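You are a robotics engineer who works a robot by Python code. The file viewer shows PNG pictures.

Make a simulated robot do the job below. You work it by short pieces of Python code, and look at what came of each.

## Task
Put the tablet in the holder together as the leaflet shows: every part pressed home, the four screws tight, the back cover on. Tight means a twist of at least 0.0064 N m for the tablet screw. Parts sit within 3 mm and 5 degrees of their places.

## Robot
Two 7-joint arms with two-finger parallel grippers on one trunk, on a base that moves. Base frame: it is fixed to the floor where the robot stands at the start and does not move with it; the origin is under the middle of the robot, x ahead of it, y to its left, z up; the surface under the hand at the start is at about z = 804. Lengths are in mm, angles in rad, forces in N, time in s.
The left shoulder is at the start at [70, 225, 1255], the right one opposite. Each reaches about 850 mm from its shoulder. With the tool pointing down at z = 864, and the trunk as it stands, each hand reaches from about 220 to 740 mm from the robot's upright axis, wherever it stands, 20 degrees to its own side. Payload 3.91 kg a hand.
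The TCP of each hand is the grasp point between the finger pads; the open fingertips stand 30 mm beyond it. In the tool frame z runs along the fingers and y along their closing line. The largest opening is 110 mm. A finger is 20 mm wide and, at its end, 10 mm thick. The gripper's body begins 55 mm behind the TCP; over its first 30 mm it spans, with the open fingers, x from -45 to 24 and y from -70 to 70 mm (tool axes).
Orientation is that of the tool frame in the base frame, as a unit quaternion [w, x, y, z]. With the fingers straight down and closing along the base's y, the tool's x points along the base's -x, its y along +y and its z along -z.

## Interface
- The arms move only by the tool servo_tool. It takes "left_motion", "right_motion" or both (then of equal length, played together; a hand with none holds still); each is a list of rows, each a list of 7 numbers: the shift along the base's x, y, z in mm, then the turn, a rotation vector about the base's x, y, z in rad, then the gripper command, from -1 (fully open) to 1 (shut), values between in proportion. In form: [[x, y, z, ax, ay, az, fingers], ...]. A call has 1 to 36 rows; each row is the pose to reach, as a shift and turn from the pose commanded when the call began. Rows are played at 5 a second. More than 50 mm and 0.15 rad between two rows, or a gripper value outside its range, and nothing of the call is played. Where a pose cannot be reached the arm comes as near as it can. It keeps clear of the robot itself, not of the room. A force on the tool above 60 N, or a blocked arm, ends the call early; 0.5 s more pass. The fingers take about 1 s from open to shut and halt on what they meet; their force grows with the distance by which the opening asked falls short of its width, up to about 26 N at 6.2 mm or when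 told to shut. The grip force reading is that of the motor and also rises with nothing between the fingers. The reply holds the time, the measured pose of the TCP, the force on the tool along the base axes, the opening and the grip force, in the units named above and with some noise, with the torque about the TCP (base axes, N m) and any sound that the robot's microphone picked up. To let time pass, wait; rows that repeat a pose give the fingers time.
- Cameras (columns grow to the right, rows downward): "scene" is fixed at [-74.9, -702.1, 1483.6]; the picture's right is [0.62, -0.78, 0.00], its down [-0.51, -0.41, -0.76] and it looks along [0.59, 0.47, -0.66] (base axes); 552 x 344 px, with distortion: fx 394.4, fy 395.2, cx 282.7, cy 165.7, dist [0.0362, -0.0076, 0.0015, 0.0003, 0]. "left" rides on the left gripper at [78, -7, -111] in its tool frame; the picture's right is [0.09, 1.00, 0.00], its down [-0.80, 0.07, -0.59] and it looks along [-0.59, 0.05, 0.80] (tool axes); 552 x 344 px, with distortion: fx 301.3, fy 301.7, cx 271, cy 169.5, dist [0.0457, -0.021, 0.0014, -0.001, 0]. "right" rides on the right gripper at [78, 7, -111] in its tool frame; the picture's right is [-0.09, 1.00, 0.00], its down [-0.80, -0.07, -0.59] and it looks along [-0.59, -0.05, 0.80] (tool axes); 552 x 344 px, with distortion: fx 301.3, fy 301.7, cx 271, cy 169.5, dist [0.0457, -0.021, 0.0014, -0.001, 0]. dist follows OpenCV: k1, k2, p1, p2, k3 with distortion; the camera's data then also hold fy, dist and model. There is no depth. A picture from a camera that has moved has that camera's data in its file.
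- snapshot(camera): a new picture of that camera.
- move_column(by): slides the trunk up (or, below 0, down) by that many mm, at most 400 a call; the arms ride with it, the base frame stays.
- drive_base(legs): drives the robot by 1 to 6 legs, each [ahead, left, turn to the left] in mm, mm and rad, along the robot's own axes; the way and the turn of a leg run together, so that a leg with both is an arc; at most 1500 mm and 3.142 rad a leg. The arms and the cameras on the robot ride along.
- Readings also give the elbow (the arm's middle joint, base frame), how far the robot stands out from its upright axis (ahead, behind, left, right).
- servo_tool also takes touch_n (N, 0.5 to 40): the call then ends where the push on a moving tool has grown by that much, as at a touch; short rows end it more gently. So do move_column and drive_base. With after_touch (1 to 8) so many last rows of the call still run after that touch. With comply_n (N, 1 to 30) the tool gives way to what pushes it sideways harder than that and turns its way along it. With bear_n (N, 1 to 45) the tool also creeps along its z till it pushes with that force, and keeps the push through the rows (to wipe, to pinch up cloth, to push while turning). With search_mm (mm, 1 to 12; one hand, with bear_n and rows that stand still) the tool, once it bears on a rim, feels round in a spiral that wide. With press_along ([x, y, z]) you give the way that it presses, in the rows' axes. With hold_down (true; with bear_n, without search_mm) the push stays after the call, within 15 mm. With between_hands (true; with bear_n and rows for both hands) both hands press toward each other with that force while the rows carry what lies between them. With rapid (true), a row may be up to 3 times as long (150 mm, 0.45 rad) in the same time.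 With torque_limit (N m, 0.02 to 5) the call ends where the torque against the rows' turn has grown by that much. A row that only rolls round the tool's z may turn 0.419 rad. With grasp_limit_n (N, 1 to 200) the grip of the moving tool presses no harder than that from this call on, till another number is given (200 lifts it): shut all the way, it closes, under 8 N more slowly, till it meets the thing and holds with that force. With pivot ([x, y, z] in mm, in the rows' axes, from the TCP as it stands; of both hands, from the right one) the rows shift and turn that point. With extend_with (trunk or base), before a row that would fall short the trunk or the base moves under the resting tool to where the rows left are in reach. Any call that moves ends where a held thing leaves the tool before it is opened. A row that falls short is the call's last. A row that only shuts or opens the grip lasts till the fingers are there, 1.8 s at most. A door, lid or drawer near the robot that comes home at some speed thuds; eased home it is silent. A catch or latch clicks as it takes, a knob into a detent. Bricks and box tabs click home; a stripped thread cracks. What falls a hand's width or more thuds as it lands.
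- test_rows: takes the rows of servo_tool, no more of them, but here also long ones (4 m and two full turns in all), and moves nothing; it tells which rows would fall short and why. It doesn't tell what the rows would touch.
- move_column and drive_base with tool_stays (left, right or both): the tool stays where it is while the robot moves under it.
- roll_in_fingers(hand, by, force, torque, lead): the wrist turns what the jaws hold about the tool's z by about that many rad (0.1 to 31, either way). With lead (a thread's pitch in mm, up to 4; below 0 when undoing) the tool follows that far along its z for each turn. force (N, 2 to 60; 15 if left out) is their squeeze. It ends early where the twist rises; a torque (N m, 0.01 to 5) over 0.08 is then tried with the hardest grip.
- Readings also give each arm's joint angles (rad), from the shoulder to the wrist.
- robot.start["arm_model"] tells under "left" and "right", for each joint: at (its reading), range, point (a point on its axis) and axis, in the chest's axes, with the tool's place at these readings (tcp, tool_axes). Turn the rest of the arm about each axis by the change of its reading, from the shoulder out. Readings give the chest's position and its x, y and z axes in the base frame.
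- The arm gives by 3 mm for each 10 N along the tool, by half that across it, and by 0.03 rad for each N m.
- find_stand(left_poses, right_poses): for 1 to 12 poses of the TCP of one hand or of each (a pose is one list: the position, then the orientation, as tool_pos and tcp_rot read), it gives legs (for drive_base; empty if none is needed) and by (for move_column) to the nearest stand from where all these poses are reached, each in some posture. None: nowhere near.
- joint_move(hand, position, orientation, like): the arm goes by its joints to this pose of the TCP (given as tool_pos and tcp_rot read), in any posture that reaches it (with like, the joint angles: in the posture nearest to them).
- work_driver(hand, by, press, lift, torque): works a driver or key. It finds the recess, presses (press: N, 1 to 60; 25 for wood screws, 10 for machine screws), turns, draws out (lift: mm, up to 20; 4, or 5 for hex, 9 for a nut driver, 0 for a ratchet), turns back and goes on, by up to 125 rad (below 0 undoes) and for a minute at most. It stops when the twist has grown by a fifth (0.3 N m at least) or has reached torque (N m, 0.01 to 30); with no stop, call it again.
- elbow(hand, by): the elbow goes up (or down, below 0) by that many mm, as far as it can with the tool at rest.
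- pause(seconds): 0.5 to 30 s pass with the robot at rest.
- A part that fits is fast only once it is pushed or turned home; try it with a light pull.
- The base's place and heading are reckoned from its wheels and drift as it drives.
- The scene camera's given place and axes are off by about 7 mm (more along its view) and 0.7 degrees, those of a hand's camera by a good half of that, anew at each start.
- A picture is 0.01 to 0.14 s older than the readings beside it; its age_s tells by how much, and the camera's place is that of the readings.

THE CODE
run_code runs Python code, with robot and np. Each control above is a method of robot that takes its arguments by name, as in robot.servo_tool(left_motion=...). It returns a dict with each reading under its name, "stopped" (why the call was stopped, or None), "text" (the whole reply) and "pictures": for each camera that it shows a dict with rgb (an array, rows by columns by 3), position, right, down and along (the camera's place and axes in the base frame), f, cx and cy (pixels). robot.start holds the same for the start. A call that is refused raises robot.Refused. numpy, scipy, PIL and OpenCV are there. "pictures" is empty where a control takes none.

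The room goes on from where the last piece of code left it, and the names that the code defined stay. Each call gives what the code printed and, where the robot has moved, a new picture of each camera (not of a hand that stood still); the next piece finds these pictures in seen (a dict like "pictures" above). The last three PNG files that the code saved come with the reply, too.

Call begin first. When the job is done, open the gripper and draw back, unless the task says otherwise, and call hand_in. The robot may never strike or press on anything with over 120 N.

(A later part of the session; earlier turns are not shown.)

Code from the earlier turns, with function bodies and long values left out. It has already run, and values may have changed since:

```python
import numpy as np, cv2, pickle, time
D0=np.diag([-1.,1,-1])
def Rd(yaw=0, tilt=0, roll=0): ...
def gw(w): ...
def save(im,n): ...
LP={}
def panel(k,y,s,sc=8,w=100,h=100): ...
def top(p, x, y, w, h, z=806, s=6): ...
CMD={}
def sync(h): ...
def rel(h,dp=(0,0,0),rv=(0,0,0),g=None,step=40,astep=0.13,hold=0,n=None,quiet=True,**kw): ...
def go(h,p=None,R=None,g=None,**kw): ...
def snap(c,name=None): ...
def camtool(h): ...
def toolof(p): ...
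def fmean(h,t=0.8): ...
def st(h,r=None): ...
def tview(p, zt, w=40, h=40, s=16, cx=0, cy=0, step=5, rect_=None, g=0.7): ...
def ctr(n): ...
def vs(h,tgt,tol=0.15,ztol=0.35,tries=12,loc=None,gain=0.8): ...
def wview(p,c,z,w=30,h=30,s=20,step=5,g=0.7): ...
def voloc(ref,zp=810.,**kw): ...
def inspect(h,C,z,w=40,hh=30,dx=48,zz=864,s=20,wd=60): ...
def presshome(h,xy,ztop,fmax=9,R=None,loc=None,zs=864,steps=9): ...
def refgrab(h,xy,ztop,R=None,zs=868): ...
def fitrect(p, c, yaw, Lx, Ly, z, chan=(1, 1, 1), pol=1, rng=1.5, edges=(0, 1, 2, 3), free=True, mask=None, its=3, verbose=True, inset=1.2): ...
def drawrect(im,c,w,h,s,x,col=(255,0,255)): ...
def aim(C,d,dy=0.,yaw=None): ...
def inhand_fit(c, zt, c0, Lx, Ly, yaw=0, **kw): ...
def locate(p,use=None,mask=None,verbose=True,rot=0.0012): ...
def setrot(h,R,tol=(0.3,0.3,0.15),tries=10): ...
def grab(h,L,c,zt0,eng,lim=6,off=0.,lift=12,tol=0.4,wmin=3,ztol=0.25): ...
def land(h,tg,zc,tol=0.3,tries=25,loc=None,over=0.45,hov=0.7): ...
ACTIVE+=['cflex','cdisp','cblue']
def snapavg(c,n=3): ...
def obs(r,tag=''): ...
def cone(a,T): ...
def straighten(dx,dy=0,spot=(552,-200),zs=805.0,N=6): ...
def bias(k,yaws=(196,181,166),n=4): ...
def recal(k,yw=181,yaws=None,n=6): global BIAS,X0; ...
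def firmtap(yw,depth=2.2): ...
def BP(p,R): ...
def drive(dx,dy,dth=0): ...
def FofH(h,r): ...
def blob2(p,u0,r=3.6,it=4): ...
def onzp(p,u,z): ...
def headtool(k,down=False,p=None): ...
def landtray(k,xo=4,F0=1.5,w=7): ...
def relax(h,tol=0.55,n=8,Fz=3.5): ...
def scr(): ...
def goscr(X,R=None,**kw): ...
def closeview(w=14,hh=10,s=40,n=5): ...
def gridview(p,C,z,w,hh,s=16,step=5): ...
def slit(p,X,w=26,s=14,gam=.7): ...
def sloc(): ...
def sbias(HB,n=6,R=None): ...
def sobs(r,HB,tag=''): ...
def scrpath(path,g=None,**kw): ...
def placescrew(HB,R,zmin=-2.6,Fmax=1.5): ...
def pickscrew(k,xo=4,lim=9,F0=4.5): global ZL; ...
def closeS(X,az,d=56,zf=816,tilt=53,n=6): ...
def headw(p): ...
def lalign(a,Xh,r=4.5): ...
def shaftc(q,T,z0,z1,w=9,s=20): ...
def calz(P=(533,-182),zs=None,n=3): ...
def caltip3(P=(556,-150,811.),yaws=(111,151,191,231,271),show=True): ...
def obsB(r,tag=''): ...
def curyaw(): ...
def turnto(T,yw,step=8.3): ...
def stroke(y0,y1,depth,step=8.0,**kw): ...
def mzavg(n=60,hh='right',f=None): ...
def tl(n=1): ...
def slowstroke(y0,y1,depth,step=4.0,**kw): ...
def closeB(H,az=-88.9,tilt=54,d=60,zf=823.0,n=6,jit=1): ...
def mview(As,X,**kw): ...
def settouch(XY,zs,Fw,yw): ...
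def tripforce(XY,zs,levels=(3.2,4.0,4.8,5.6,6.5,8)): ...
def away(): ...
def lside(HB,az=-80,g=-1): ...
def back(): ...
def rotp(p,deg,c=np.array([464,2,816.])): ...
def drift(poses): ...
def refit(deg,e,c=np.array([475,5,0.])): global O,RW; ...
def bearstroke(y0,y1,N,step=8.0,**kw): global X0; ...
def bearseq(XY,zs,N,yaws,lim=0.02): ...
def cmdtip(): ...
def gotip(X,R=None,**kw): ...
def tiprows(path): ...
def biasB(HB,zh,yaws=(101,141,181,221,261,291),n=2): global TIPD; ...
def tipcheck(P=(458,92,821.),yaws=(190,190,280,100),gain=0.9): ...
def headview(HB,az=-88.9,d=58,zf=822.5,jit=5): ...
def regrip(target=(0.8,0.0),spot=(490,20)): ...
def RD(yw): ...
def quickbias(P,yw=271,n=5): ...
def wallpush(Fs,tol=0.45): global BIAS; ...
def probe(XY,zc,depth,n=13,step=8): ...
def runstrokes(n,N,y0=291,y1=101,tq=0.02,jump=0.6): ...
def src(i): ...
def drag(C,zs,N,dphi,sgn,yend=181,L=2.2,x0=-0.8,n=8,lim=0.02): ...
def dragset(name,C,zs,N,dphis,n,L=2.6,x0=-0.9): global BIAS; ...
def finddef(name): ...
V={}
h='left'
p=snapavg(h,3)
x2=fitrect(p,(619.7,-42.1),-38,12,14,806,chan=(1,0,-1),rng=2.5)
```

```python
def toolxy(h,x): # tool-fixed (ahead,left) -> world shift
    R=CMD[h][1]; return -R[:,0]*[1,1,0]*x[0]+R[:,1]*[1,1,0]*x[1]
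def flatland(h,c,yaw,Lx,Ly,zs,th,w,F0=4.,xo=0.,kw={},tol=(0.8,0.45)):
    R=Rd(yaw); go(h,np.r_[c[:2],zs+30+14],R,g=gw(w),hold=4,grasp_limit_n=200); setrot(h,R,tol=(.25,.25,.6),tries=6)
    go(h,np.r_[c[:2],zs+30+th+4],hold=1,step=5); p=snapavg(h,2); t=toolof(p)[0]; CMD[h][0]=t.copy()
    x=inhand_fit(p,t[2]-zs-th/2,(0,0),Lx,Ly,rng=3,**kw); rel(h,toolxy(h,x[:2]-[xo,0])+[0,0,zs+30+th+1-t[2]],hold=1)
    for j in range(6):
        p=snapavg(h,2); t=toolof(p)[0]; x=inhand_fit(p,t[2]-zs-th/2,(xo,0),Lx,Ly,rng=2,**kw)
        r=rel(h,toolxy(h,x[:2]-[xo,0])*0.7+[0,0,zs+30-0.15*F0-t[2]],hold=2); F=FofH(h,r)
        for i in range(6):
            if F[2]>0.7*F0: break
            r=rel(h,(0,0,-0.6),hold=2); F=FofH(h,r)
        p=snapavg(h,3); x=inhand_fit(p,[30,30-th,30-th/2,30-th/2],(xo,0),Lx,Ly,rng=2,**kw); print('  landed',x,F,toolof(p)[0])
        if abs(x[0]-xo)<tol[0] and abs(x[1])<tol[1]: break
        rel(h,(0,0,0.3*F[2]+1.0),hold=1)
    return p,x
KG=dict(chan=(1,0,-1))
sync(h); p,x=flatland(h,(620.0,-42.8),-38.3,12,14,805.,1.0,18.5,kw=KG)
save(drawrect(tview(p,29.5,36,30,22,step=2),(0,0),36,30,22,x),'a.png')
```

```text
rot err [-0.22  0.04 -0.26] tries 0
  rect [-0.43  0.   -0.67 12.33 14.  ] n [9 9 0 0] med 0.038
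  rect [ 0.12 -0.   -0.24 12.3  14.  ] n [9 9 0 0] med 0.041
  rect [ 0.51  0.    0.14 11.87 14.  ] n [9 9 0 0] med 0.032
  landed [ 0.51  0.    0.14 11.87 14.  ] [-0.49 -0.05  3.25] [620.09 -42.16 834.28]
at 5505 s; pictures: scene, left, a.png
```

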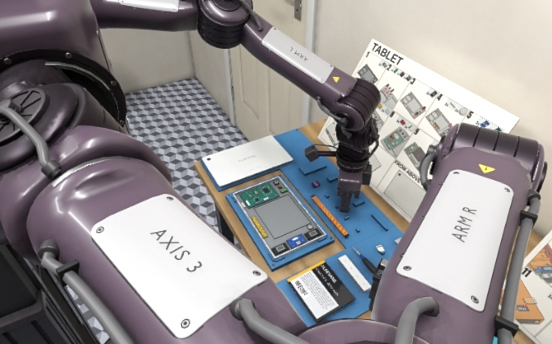

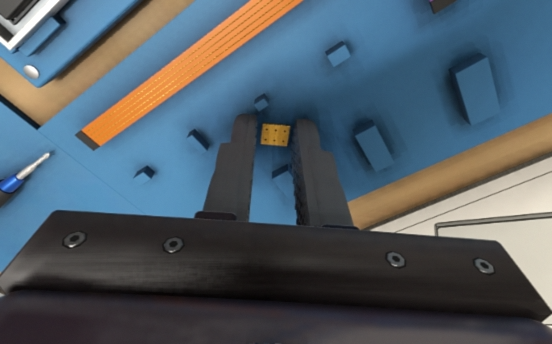

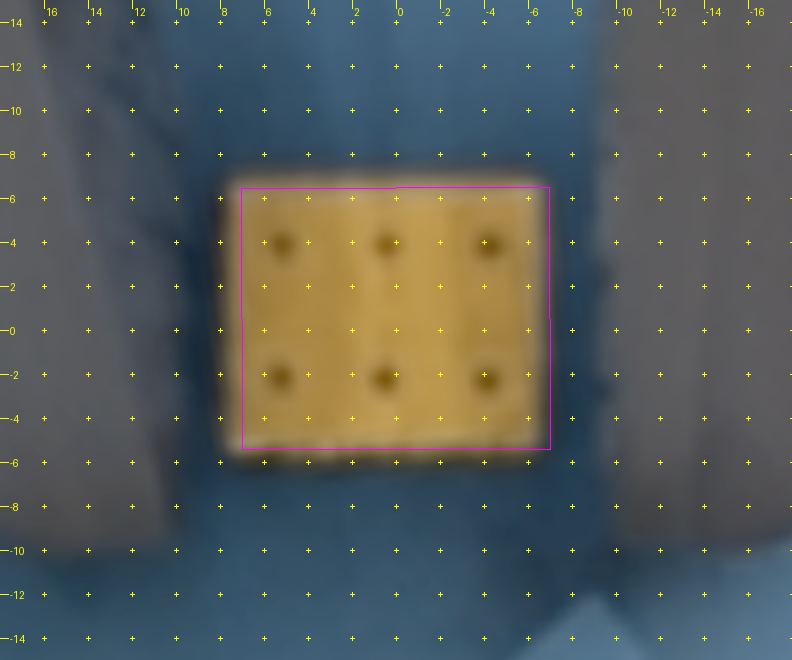

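```python
def flatlift(h,wmin,lim=9,zp=806.):
    r=rel(h,(0,0,0),g=1,hold=6,grasp_limit_n=lim); st(h); a=snapavg(h,3)
    if r[h+'_grip_width']<wmin: print('missed'); return a,None
    for i in range(7):
        F=fmean(h,0.6); r=rel(h,(F[0]*0.1,F[1]*0.1,0.7),hold=1); print('   F',F.round(1),'w',r[h+'_grip_width'],r[h+'_grip_force'])
        if r[h+'_grip_width']<wmin: print('lost'); return a,None
    rel(h,(0,0,12),n=6,hold=1); st(h); return a,snapavg(h,3)
a,b=flatlift(h,11.5)
save(np.hstack([tview(q,29,24,30,20,step=2) for q in (a,b if b is not None else snap(h))]),'a.png')
```

```text
left t 5507.4 p [620.2 -40.7 834.9] ypr [-38.1   0.3   0. ] F [1.  0.3 1. ] M [-0.04  0.06 -0.02] w 13.7 gf 8.0 q5,7 -1.051 2.016
   F [ 0.3 -0.2  2.8] w 13.7 7.3
   F [ 0.8 -0.   2.7] w 13.7 7.7
   F [-0.2 -0.2 -0.1] w 13.7 7.2
   F [-0.1 -0.2  0.1] w 13.7 7.7
   F [-0.1  0.1 -0.1] w 13.7 7.4
   F [ 0.2  0.4 -0.2] w 13.7 7.3
   F [0.2 0.  0. ] w 13.7 7.9
left t 5517.0 p [619.9 -42.1 849.2] ypr [-38.1   0.    0.2] F [-0.2  0.2  0.3] M [-0.01 -0.01  0.  ] w 13.7 gf 7.4 q5,7 -1.077 2.025
at 5517 s; pictures: scene, left, a.png
```

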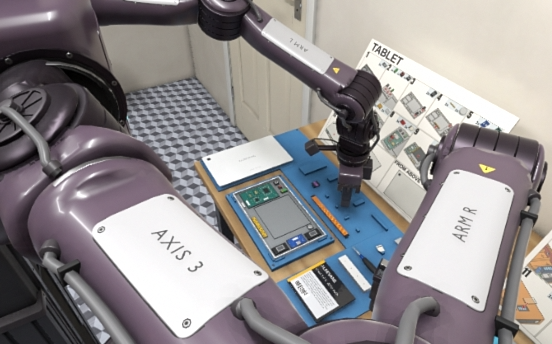

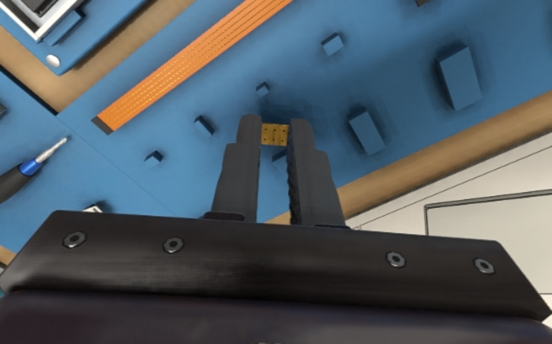

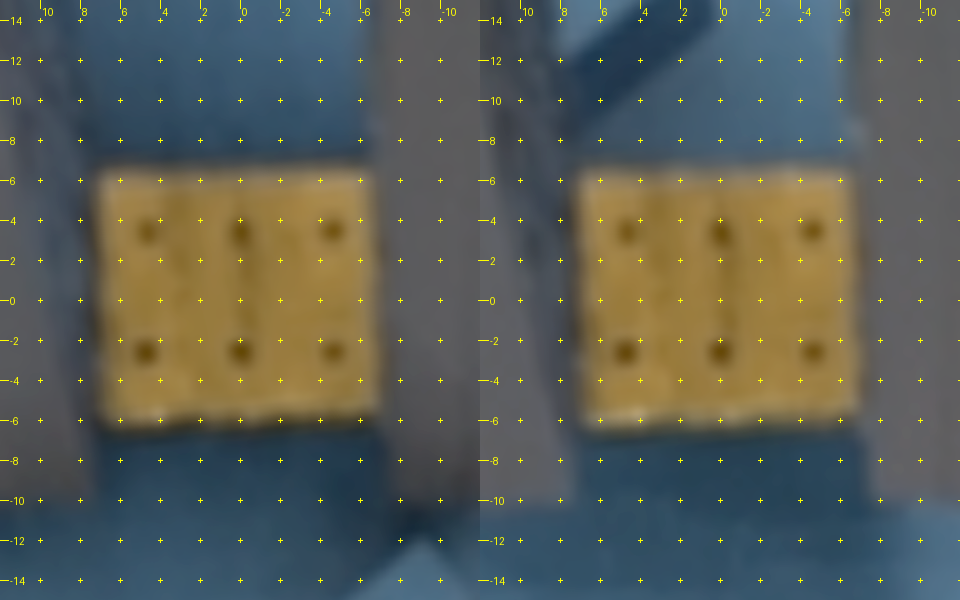

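```python
for n in ('sh2o','chip2'): ACTIVE.remove(n)
C=ctr('sh2o'); tg,yw=aim(C,(0.47,0.0),0); print(C,tg,yw)
go(h,(620,-42,872),step=10); go(h,(tg[0],tg[1],868),Rd(yw),step=20,astep=0.08); setrot(h,Rd(yw)); p2=vs(h,(tg[0],tg[1],853),0.5,0.6); st(h)
p2=locate(snapavg(h,3))
save(np.hstack([tview(p2,29,30,30,18,step=2),wview(p2,C,819.1,30,30,18)]),'a.png')
```

```text
[442.92  61.48 818.87] [442.45  61.47] 1.1009824753030564
  rot err [-0.08 -0.06 -0.11] tries 0
  vs 3 tcp [442.55  61.33 852.93] err [ 0.09 -0.14 -0.07] ypr [ 1.31 -0.12  0.06]
left t 5523.5 p [443.4  62.1 852.1] ypr [ 1.3 -0.1  0.1] F [-0.1 -0.  -0.5] M [ 0.    0.   -0.02] w 13.7 gf 7.5 q5,7 -1.223 2.981
  locate nx,ny 48 45 med 0.034 e [ 1.54 -0.32 -0.72] [0.01 0.01 0.02] tcp [442.55  61.33 852.93] vs cmd [-0.  0. -0.]
at 5524 s; pictures: scene, left, a.png
```

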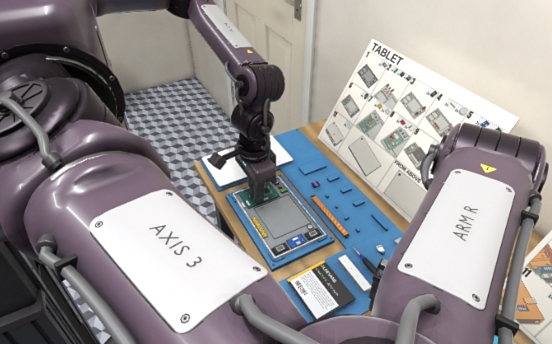

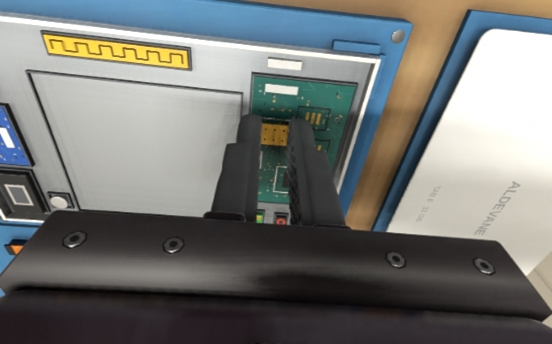

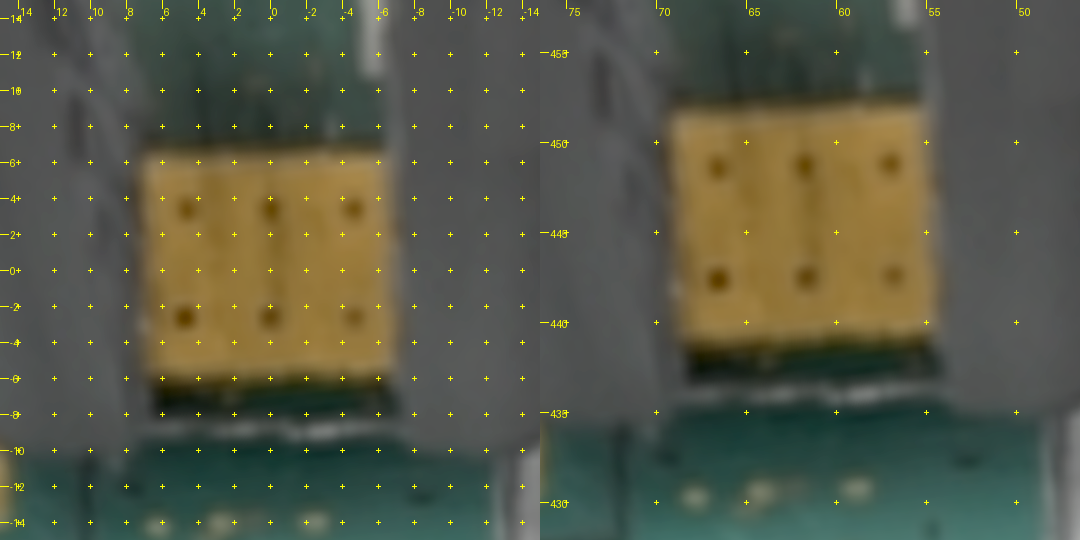

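```python
p,t,F=land(h,tg,849.25,tol=0.22)
a=locate(snapavg(h,3))
if np.abs(t[:2]-tg).max()<0.28:
    rel(h,g=gw(17),hold=4); b=locate(snapavg(h,3)); CMD[h][0]=toolof(b)[0].copy(); rel(h,(0,0,10),step=3)
    im=inspect(h,C,819,30,30,dx=45,s=18,wd=60)
    save(np.hstack([wview(a,C,819.1,30,30,18)[:,90:450],wview(b,C,819.1,30,30,18)[:,90:450],im]),'a.png')
```

```text
land 7 tcp [442.66  61.36 849.14] err [ 0.21 -0.11] F [-0.32 -0.13 -0.03] ypr [ 1.29 -0.09  0.05]
  locate nx,ny 48 39 med 0.035 e [-0.19 -0.4   0.87] [-0.    0.01  0.01] tcp [442.57  61.31 849.15] vs cmd [-0.1  -0.05  0.46]
  locate nx,ny 49 39 med 0.032 e [-0.04 -0.43  0.84] [ 0.01  0.02 -0.01] tcp [442.64  61.39 849.09] vs cmd [-0.02  0.03  0.4 ]
  locate nx,ny 67 66 med 0.044 e [-0.05 -0.63 -0.42] [ 0.05 -0.03 -0.01] tcp [486.27  61.91 863.59] vs cmd [-1.64 -0.44 -0.41]
at 5532 s; pictures: scene, left, a.png
```

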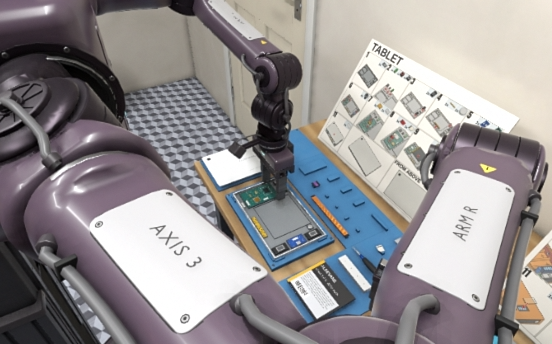

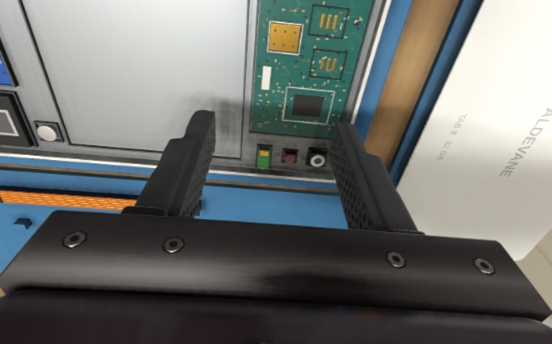

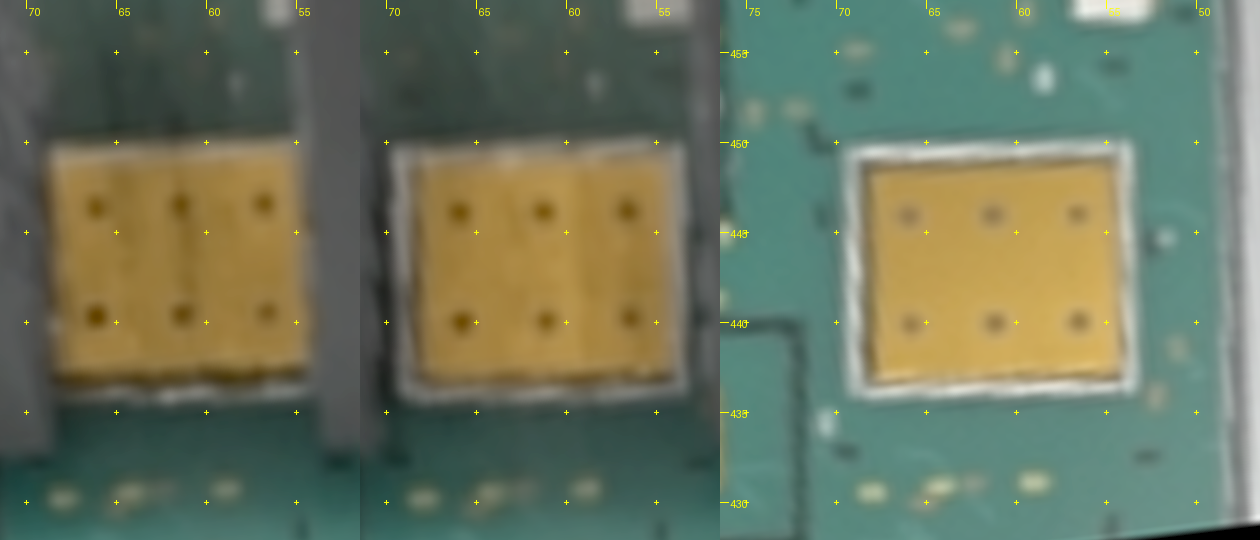

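```python
presshome(h,C[:2],819.7,steps=9)
```

```text
vs 1 tcp [443.11  61.46 851.54] err [ 0.19 -0.02  0.04] ypr [ 1.23  0.08 -0.06]
   press 0 F [ 0.2 -0.2 -0.2] tcp [442.52  61.95 850.51] cmd z 850.64
   press 1 F [-0.1 -0.1  0.1] tcp [443.09  61.66 849.77] cmd z 849.74
   >> heard: snap
   press 2 F [ 0.1 -0.2  0.6] tcp [442.58  61.85 849.53] cmd z 848.84
   press 3 F [-1.3 -0.4  4.5] tcp [442.86  61.78 849.8 ] cmd z 847.94
   press 4 F [ 1.  -0.1  7.3] tcp [442.77  61.75 849.76] cmd z 847.04
   press 5 F [0.5 0.7 9.5] tcp [442.81  61.85 849.55] cmd z 846.14
at 5541 s; pictures: scene, left
```

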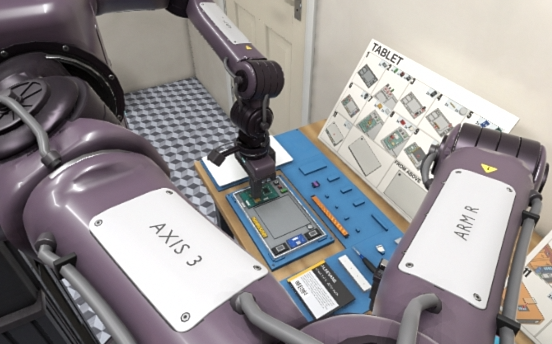

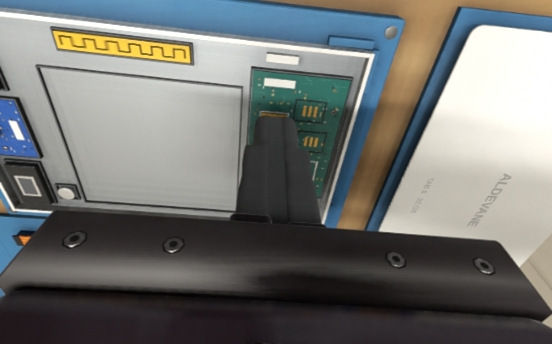

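```python
go('left',(470,100,930)); go('left',(500,330,980),Rd(-30),g=-1)
h='right'
go(h,(600,-230,940),Rd(1.2),g=1,grasp_limit_n=15); go(h,(661.6,-192.4,875),hold=1); setrot(h,Rd(1.2))
ref,zt0=refgrab(h,(661.6,-192.4),812.5)
rel(h,(0,0,5),step=2); rel(h,g=gw(32),hold=4)
L=voloc(ref); p,t=L(h,True); CMD[h][0]=t.copy()
KS=dict(chan=(1,0,0))
x=fitrect(p,(661.6,-192.4),1.2,18,24,[zt0-31.4,zt0-30,zt0-30,zt0-30],rng=2.5,**KS)
save(drawrect(wview(p,x[:2],zt0-30,44,36,18),x[:2],44,36,18,x),'a.png')
```

```text
rot err [0.07 0.26 0.01] tries 1
  settle 4 F [-0.1 -0.8  1.7] read [ 663.03 -194.26  842.6 ]
ref [ 663.66 -194.04  842.23] cmd [ 661.6 -192.4  842. ]
  vo n 25 med px 0.09 e [ 0.26  0.88 -0.74] [ 0.01  0.02 -0.04] tcp [ 662.94 -193.73  846.39]
  rect [ 661.27 -191.17    1.49   17.48   24.  ] n [17 17 12  0] med 0.045
at 5559 s; pictures: scene, right, left, a.png
```

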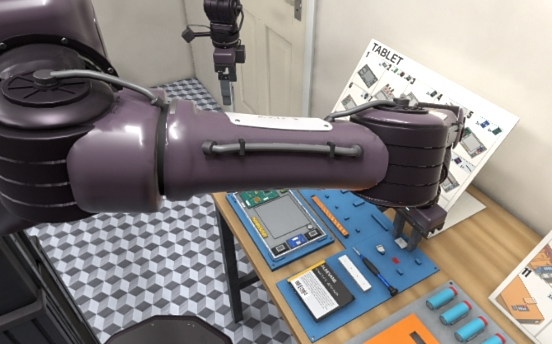

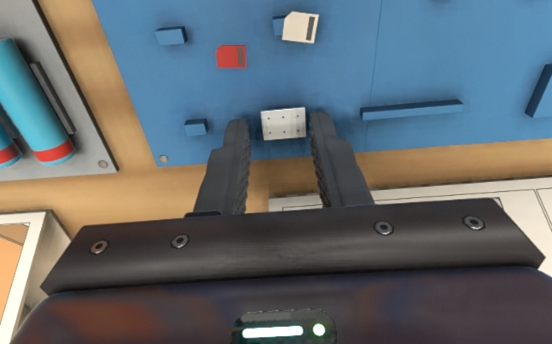

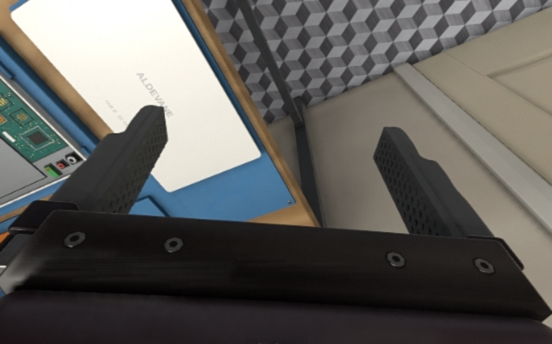

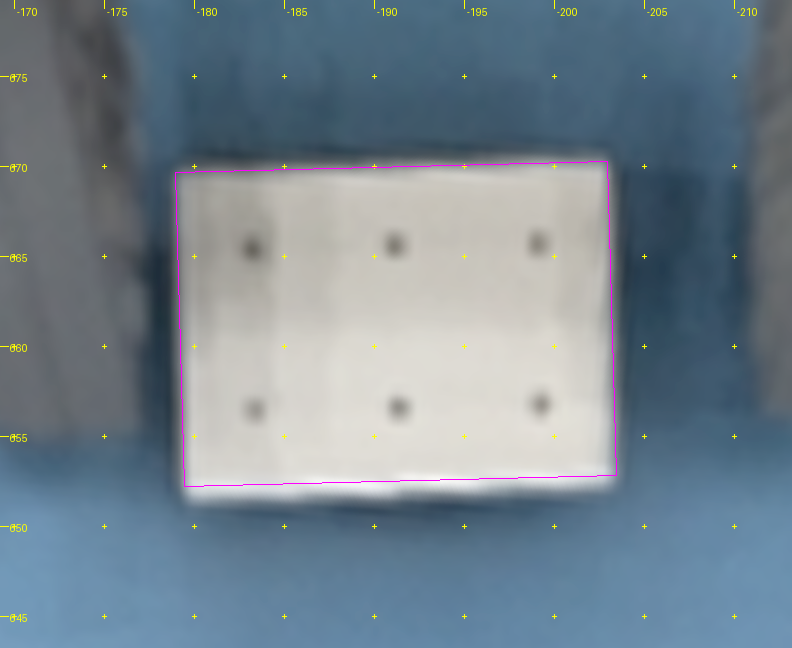

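```python
def dotfit(p,zt,Lx,Ly,c0=(0,0)):
    pos,Rc=camtool(p['cam']); q=dict(p); q['position']=D0@pos; q['right'],q['down'],q['along']=(D0@Rc).T
    s=20; P=[];Q=[]
    for i in (-1,1):
        for j in (-1,0,1):
            m=np.array([i*Lx/4,j*Ly/3]); c=m+c0
            for it in range(2):
                g=top(q,c[0],c[1],3,3,-zt,s).astype(float).sum(2); g=cv2.GaussianBlur(g,(0,0),3); bg=np.median(np.r_[g[0],g[-1],g[:,0],g[:,-1]]); d=bg-g; w=np.maximum(d-0.45*d.max(),0)
                vv,uu=np.mgrid[:g.shape[0],:g.shape[1]]; c=c+np.array([1.5-((vv*w).sum()/w.sum()+.5)/s,1.5-((uu*w).sum()/w.sum()+.5)/s])
            P.append(m);Q.append(c)
    P=np.array(P);Q=np.array(Q); c=Q.mean(0); z=((Q-c)@[1,1j]*np.conj(P@[1,1j])).sum()/(P**2).sum()
    print('  dots centre',c,'yaw %.2f scale %.3f'%(np.degrees(np.angle(z)),abs(z))); return c,np.degrees(np.angle(z))
p,c,eng,o=grab(h,L,(661.1,-191.25),zt0,1.9,lim=7,wmin=20)
d1,y1=dotfit(c,30-eng,18,24,(o,0))
for n in ('sh1o','chip1'): ACTIVE.remove(n)
C=ctr('sh1o'); tg,yw=aim(C,(d1[0],0),0)
go(h,(661,-192,870)); go(h,(tg[0],tg[1],868),Rd(yw),step=25); setrot(h,Rd(yw)); p2=vs(h,(tg[0],tg[1],853),0.5,0.6); st(h)
p2=locate(snapavg(h,3)); d2,y2=dotfit(p2,30-eng,18,24,d1)
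save(np.hstack([tview(p2,30-eng,36,30,16,step=2),wview(p2,C,819.1,36,30,16)]),'a.png')
```

```text
vs 1 tcp [ 661.12 -190.9   840.32] err [ 0.02  0.35 -0.01] ypr [ 1.1   0.03 -0.22]
right t 5561.0 p [ 659.9 -191.6  840.8] ypr [ 1.2  0.  -0.1] F [ 0.1 -0.8  1.4] M [ 0.01  0.   -0.01] w 23.6 gf 7.0 q5,7 -1.098 2.227
  vo n 25 med px 0.08 e [ 1.19  0.85 -1.09] [-0.02 -0.01 -0.02] tcp [ 661.79 -191.67  840.66]
engagement 1.5686365223167513 offset ahead -0.6816110031233308
  dots centre [-0.48 -0.06] yaw 0.27 scale 0.995
  rot err [0.28 0.01 0.01] tries 0
  vs 1 tcp [475.57  78.6  852.56] err [-0.42 -0.34 -0.44] ypr [ 1.17 -0.11 -0.22]
right t 5566.9 p [475.2  78.  852.6] ypr [ 1.2  0.  -0.1] F [ 0.2 -0.  -0.3] M [0.01 0.02 0.01] w 23.6 gf 7.0 q5,7 -1.262 2.95
  locate nx,ny 74 53 med 0.026 e [-0.29 -0.16  1.14] [-0.09 -0.02 -0.02] tcp [475.58  78.6  852.57] vs cmd [ 0.01 -0.    0.  ]
  dots centre [-0.51 -0.05] yaw 0.24 scale 0.995
at 5567 s; pictures: scene, right, a.png
```

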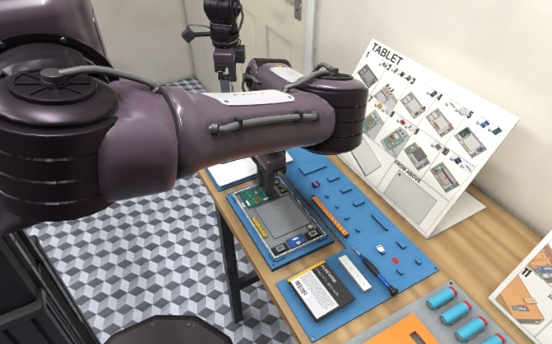

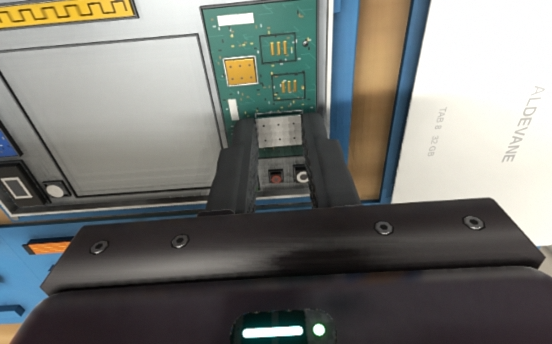

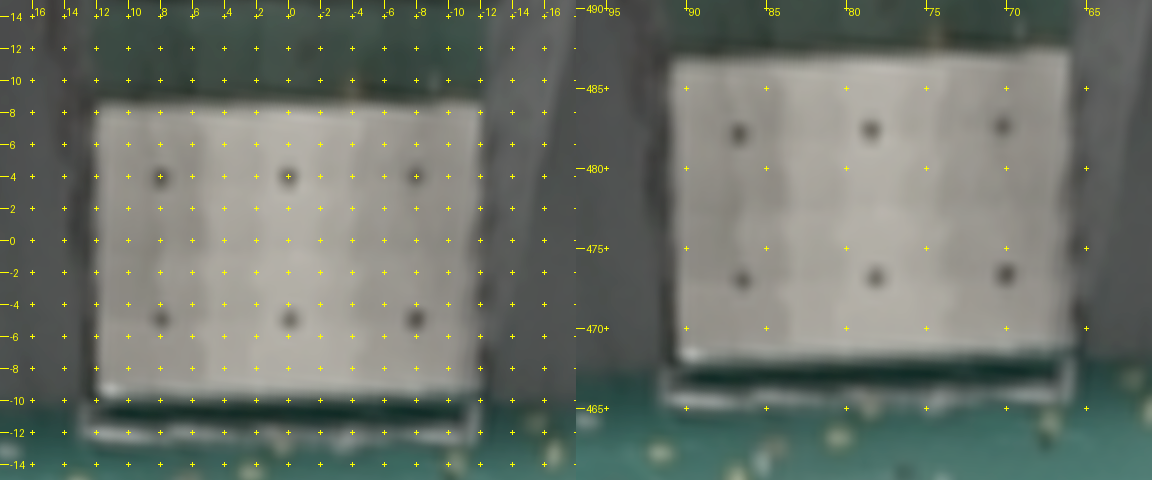

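```python
tg,yw=aim(C,(-0.55,-0.04),0.1)
p,t,F=land(h,tg,849.3,tol=0.22)
a=locate(snapavg(h,3))
if np.abs(t[:2]-tg).max()<0.28:
    rel(h,g=gw(27),hold=4); b=locate(snapavg(h,3)); CMD[h][0]=toolof(b)[0].copy(); rel(h,(0,0,10),step=3)
    im=inspect(h,C,819.5,36,30,dx=40,s=14,wd=70)
    save(np.hstack([wview(a,C,819.5,36,30,14)[:,50:460],wview(b,C,819.5,36,30,14)[:,50:460],im]),'a.png')
```

```text
land 10 tcp [476.09  79.09 849.02] err [0.03 0.11] F [0.25 0.11 1.96] ypr [ 1.18 -0.03 -0.18]
  locate nx,ny 65 50 med 0.032 e [-0.16 -1.22  0.34] [-0.04  0.   -0.03] tcp [476.04  79.01 849.  ] vs cmd [-0.05 -0.08  0.43]
  locate nx,ny 65 49 med 0.031 e [-0.19 -0.08  0.94] [-0.04 -0.   -0.02] tcp [476.49  78.35 849.02] vs cmd [ 0.39 -0.73  0.46]
  locate nx,ny 51 41 med 0.031 e [-0.15 -0.87  0.52] [ 0.01 -0.   -0.1 ] tcp [515.39  80.83 863.42] vs cmd [-0.11  1.13 -0.58]
at 5577 s; pictures: scene, right, a.png
```

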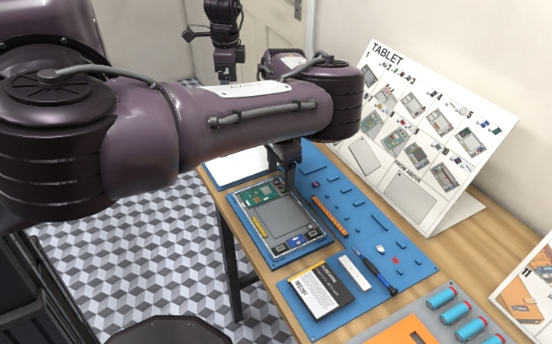

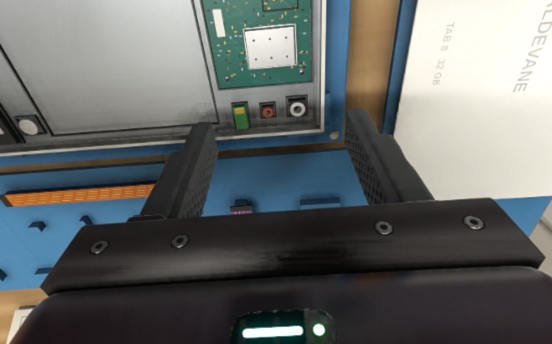

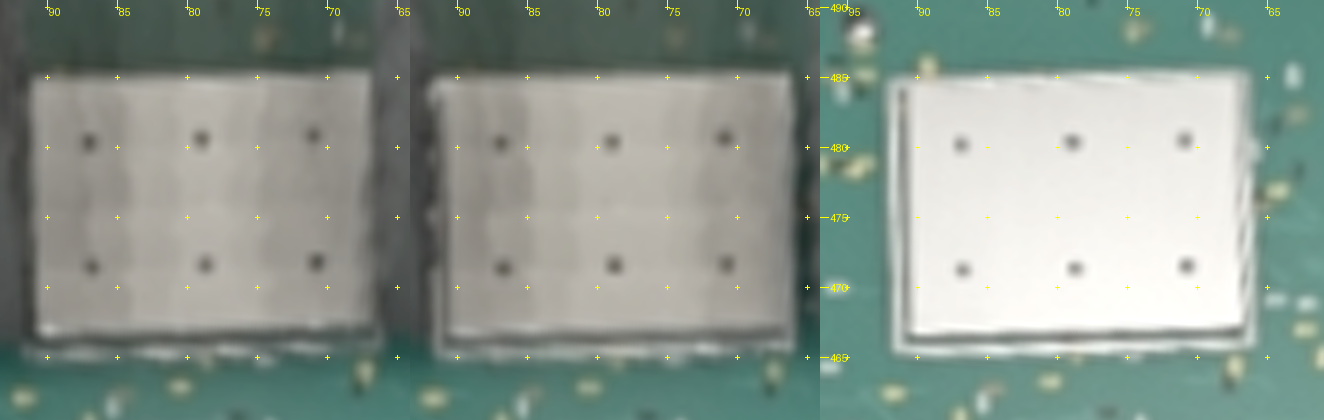

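```python
presshome(h,C[:2],819.9,steps=9)
```

```text
vs 2 tcp [475.19  79.12 851.61] err [-0.32  0.19 -0.09] ypr [ 1.12 -0.24 -0.29]
   press 0 F [-0.4 -0.2  0.1] tcp [475.69  79.43 850.78] cmd z 850.71
   press 1 F [-0.2 -0.2 -0.1] tcp [475.28  79.17 850.15] cmd z 849.81
   press 2 F [ 0.3 -0.4  0.6] tcp [475.91  79.21 849.8 ] cmd z 848.91
   >> heard: snap
   press 3 F [0.8 0.3 4. ] tcp [475.56  79.2  849.59] cmd z 848.01
   press 4 F [0.5 0.5 4.1] tcp [475.6   79.17 849.6 ] cmd z 847.11
   press 5 F [-0.3  0.2  6.9] tcp [475.61  79.15 849.57] cmd z 846.21
   press 6 F [-0.9  0.2  9.3] tcp [475.61  79.15 849.53] cmd z 845.31
at 5588 s; pictures: scene, right
```

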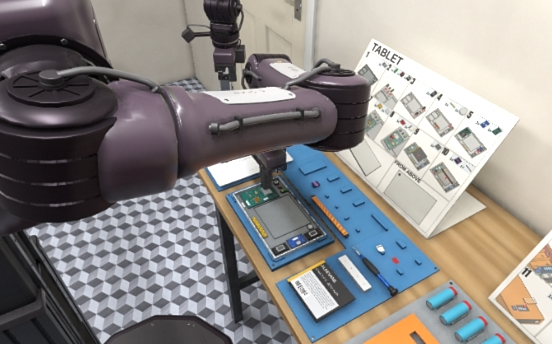

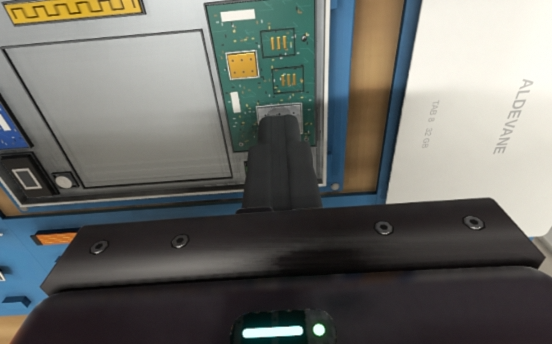

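```python
NOMASK=np.zeros((344,552),np.uint8)
KR=dict(chan=(1,-.4,-.6),mask=NOMASK)
xs=fitrect(V['sd'],(624.8,-216),-4,11,15,805.7,**KR)
go(h,(480,60,900)); go(h,(620,-200,900),Rd(86),step=30)
p,x=flatland(h,xs[:2],90+xs[2],15,11,805.,0.9,16,kw=KR)
save(drawrect(tview(p,29.5,36,30,22,step=2),(0,0),36,30,22,x),'a.png')
```

```text
rect [ 624.73 -216.06   -4.8    10.99   15.01] n [ 9 10  6  7] med 0.021
  rot err [-0.19  0.04 -0.37] tries 0
  rect [-0.48  0.91  0.06 15.11 10.96] n [ 7  7 10 10] med 0.043
  rect [-0.63  0.13 -0.32 15.   10.85] n [ 6  7 10  9] med 0.042
  rect [ 0.8  -0.12 -0.7  14.73 11.05] n [ 6  7 10  9] med 0.038
  landed [ 0.8  -0.12 -0.7  14.73 11.05] [ 0.24 -0.94  4.48] [ 625.09 -216.4   833.95]
at 5599 s; pictures: scene, right, a.png
```

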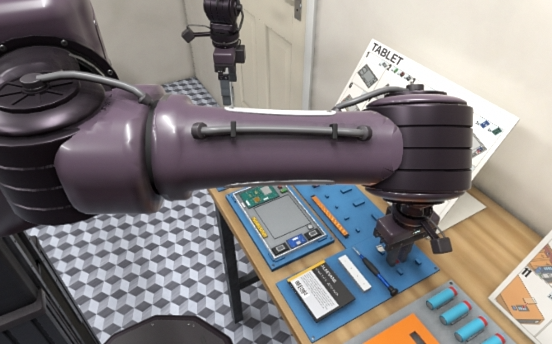

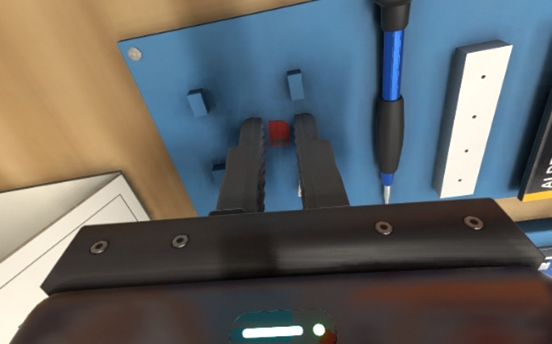

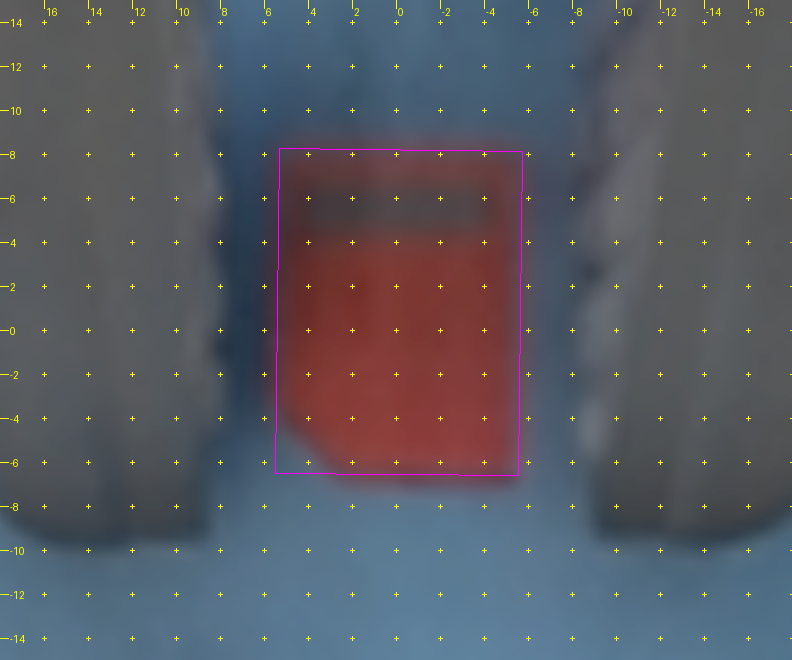

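```python
a,b=flatlift(h,8.5)
if b is not None:
    for q in (a,b): x=inhand_fit(q,[29.7,29.1,29.5,29.5],(0.7,0),15,11,**KR)
save(np.hstack([tview(q,29.2,24,30,20,step=2) for q in (a,b if b is not None else snap(h))]),'a.png')
```

```text
right t 5601.0 p [ 624.  -215.4  833.9] ypr [85.5 -0.1 -0.1] F [-0.4 -1.6  4.3] M [0.01 0.02 0.02] w 10.4 gf 13.0 q5,7 -0.929 0.92
   F [ 0.3 -0.9  4.3] w 10.4 12.1
   F [1.3 0.5 2.2] w 10.4 12.6
   F [0.7 0.9 2.1] w 10.4 12.3
   F [-0.3  0.2  0. ] w 10.4 12.8
   F [-0.3  0.1 -0. ] w 10.4 12.8
   F [ 0.6  0.4 -0. ] w 10.4 12.1
   F [0.3 0.2 0.1] w 10.4 12.4
right t 5610.2 p [ 623.4 -217.1  850.1] ypr [85.5 -0.   0. ] F [-0.8  0.   0.7] M [ 0.02 -0.   -0.02] w 10.4 gf 12.6 q5,7 -0.956 0.923
  rect [ 0.48 -0.17 -0.92 14.89 10.5 ] n [ 6  6 10  9] med 0.058
  rect [ 0.36 -0.16 -0.64 14.93 10.58] n [ 6  6 10  9] med 0.05
at 5610 s; pictures: scene, right, a.png
```

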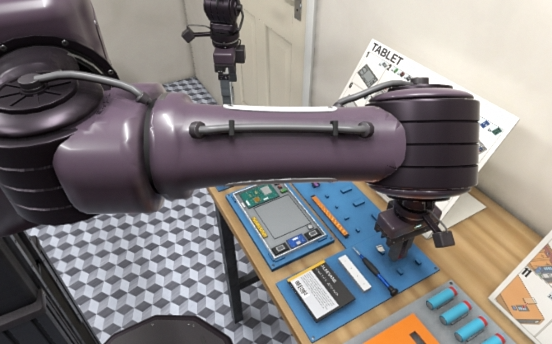

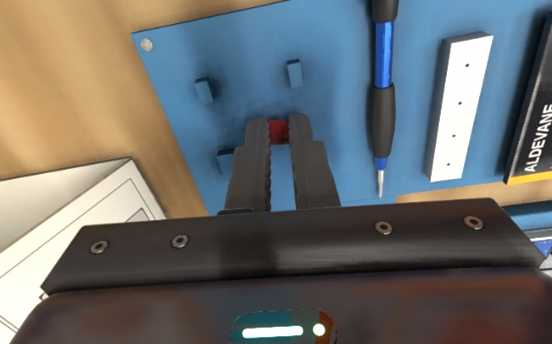

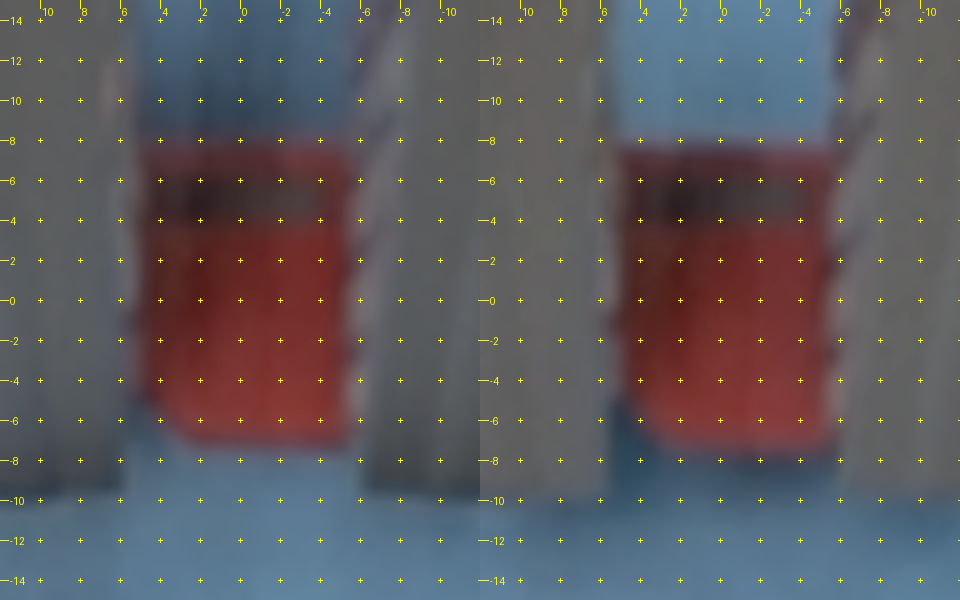

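```python
C=ctr('sd'); tg,yw=aim(C,(0.33,-0.03),0,yaw=91.1); print(C,tg,yw)
go(h,(624,-217,872),step=10); go(h,(tg[0],tg[1],868),Rd(yw),step=20,astep=0.08); setrot(h,Rd(yw)); p2=vs(h,(tg[0],tg[1],853),0.5,0.6); st(h)
p2=locate(snapavg(h,3)); x=inhand_fit(p2,[29.7,29.1,29.5,29.5],(0.4,0),15,11,chan=(1,-1,0),mask=NOMASK)
save(np.hstack([tview(p2,29.2,30,30,18,step=2),wview(p2,C,818.4,30,30,18)]),'a.png')
```

```text
[433.76  80.18 818.37] [433.74  79.85] 91.1
  rot err [-0.23  0.15 -0.14] tries 4
  vs 1 tcp [433.95  79.69 852.94] err [ 0.21 -0.16 -0.06] ypr [91.27  0.23 -0.15]
right t 5618.7 p [433.7  79.7 853.5] ypr [91.3  0.3 -0. ] F [-0.4  0.1  0.6] M [-0.01 -0.   -0.02] w 10.4 gf 11.6 q5,7 -1.138 1.59
  locate nx,ny 60 40 med 0.038 e [ 0.77 -1.22  0.24] [ 0.02  0.01 -0.05] tcp [433.95  79.69 852.94] vs cmd [-0. -0.  0.]
  rect [ 0.38 -0.17 -0.23 15.16 10.54] n [ 5  6 10  9] med 0.05
at 5619 s; pictures: scene, right, a.png
```

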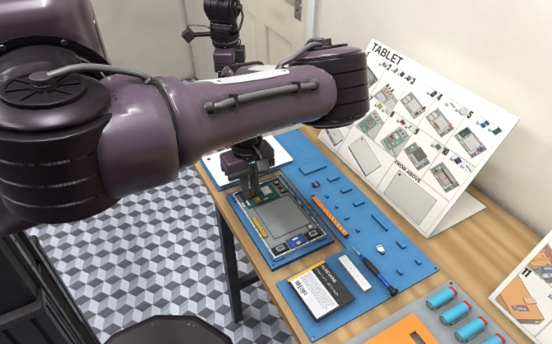

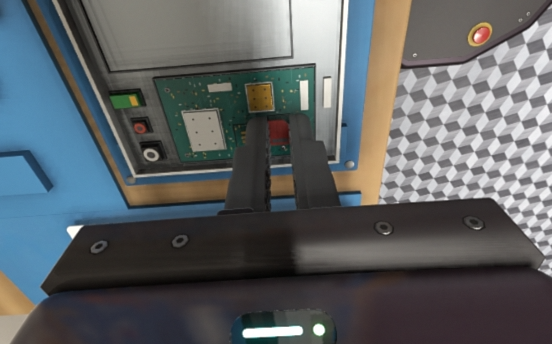

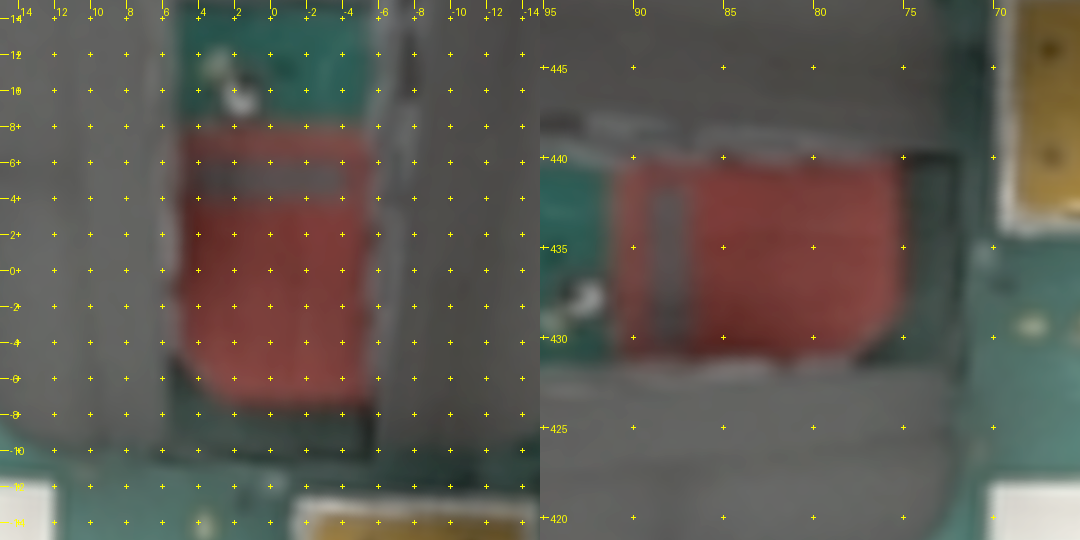

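```python
p,t,F=land(h,tg,849.0,tol=0.2)
a=locate(snapavg(h,3))
if np.abs(t[:2]-tg).max()<0.26:
    rel(h,g=gw(14),hold=4); b=locate(snapavg(h,3)); CMD[h][0]=toolof(b)[0].copy(); rel(h,(0,0,10),step=3)
    im=inspect(h,C,819,26,22,dx=45,s=18,wd=70)
    save(np.hstack([wview(a,C,819,26,22,18),wview(b,C,819,26,22,18),im]),'a.png')
```

```text
land 2 tcp [433.79  79.92 849.11] err [0.05 0.07] F [-0.09  0.23  0.76] ypr [91.2   0.25 -0.15]
  locate nx,ny 58 40 med 0.041 e [-0.79 -0.58  0.73] [ 0.04  0.   -0.05] tcp [433.7   79.94 849.12] vs cmd [-0.09  0.02  0.45]
  locate nx,ny 56 40 med 0.039 e [ 0.25 -0.08 -0.12] [ 0.01 -0.01 -0.04] tcp [433.41  79.73 849.07] vs cmd [-0.38 -0.19  0.41]
  locate nx,ny 18 27 med 0.035 e [-0.36 -1.73  0.85] [-0.    0.   -0.04] tcp [432.25 124.83 864.09] vs cmd [-0.65 -0.34  0.09]
at 5624 s; pictures: scene, right, a.png
```

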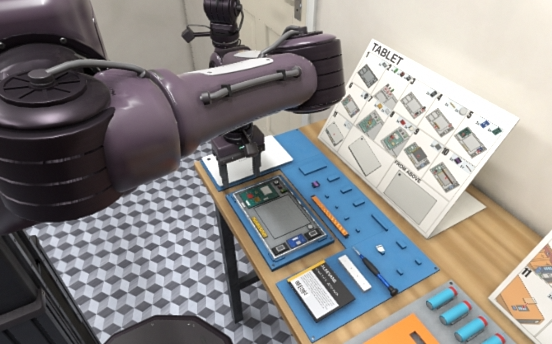

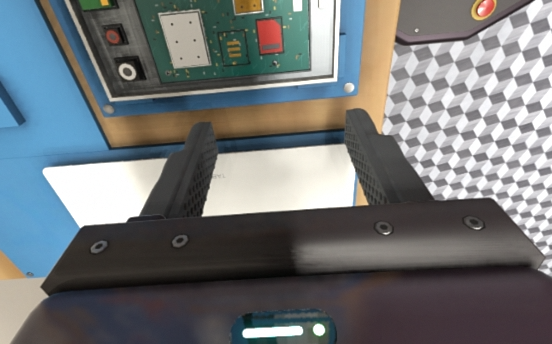

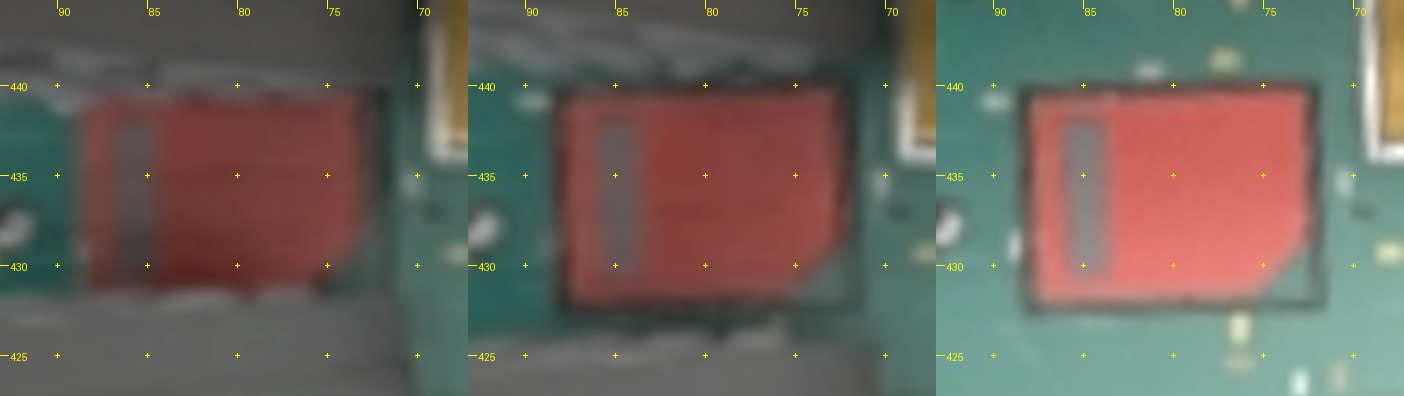

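```python
presshome(h,(433.0,80.7),819.2,steps=9)
```

```text
vs 2 tcp [432.56  80.57 851.23] err [-0.44 -0.13  0.23] ypr [90.89 -0.03  0.15]
   press 0 F [ 0.4  0.2 -0.3] tcp [432.4   80.28 849.96] cmd z 850.33
   press 1 F [ 0.   0.1 -0.1] tcp [432.49  80.71 849.43] cmd z 849.43
   press 2 F [0.6 0.6 1.7] tcp [432.81  80.82 849.03] cmd z 848.53
   press 3 F [0.2 0.7 4.4] tcp [432.81  80.78 848.98] cmd z 847.63
   press 4 F [0.7 0.7 7. ] tcp [432.8   80.76 848.97] cmd z 846.73
   press 5 F [0.2 0.8 6.9] tcp [432.81  80.77 848.97] cmd z 845.83
   press 6 F [-0.5 -0.8 10.2] tcp [432.85  80.83 848.96] cmd z 844.93
at 5634 s; pictures: scene, right
```

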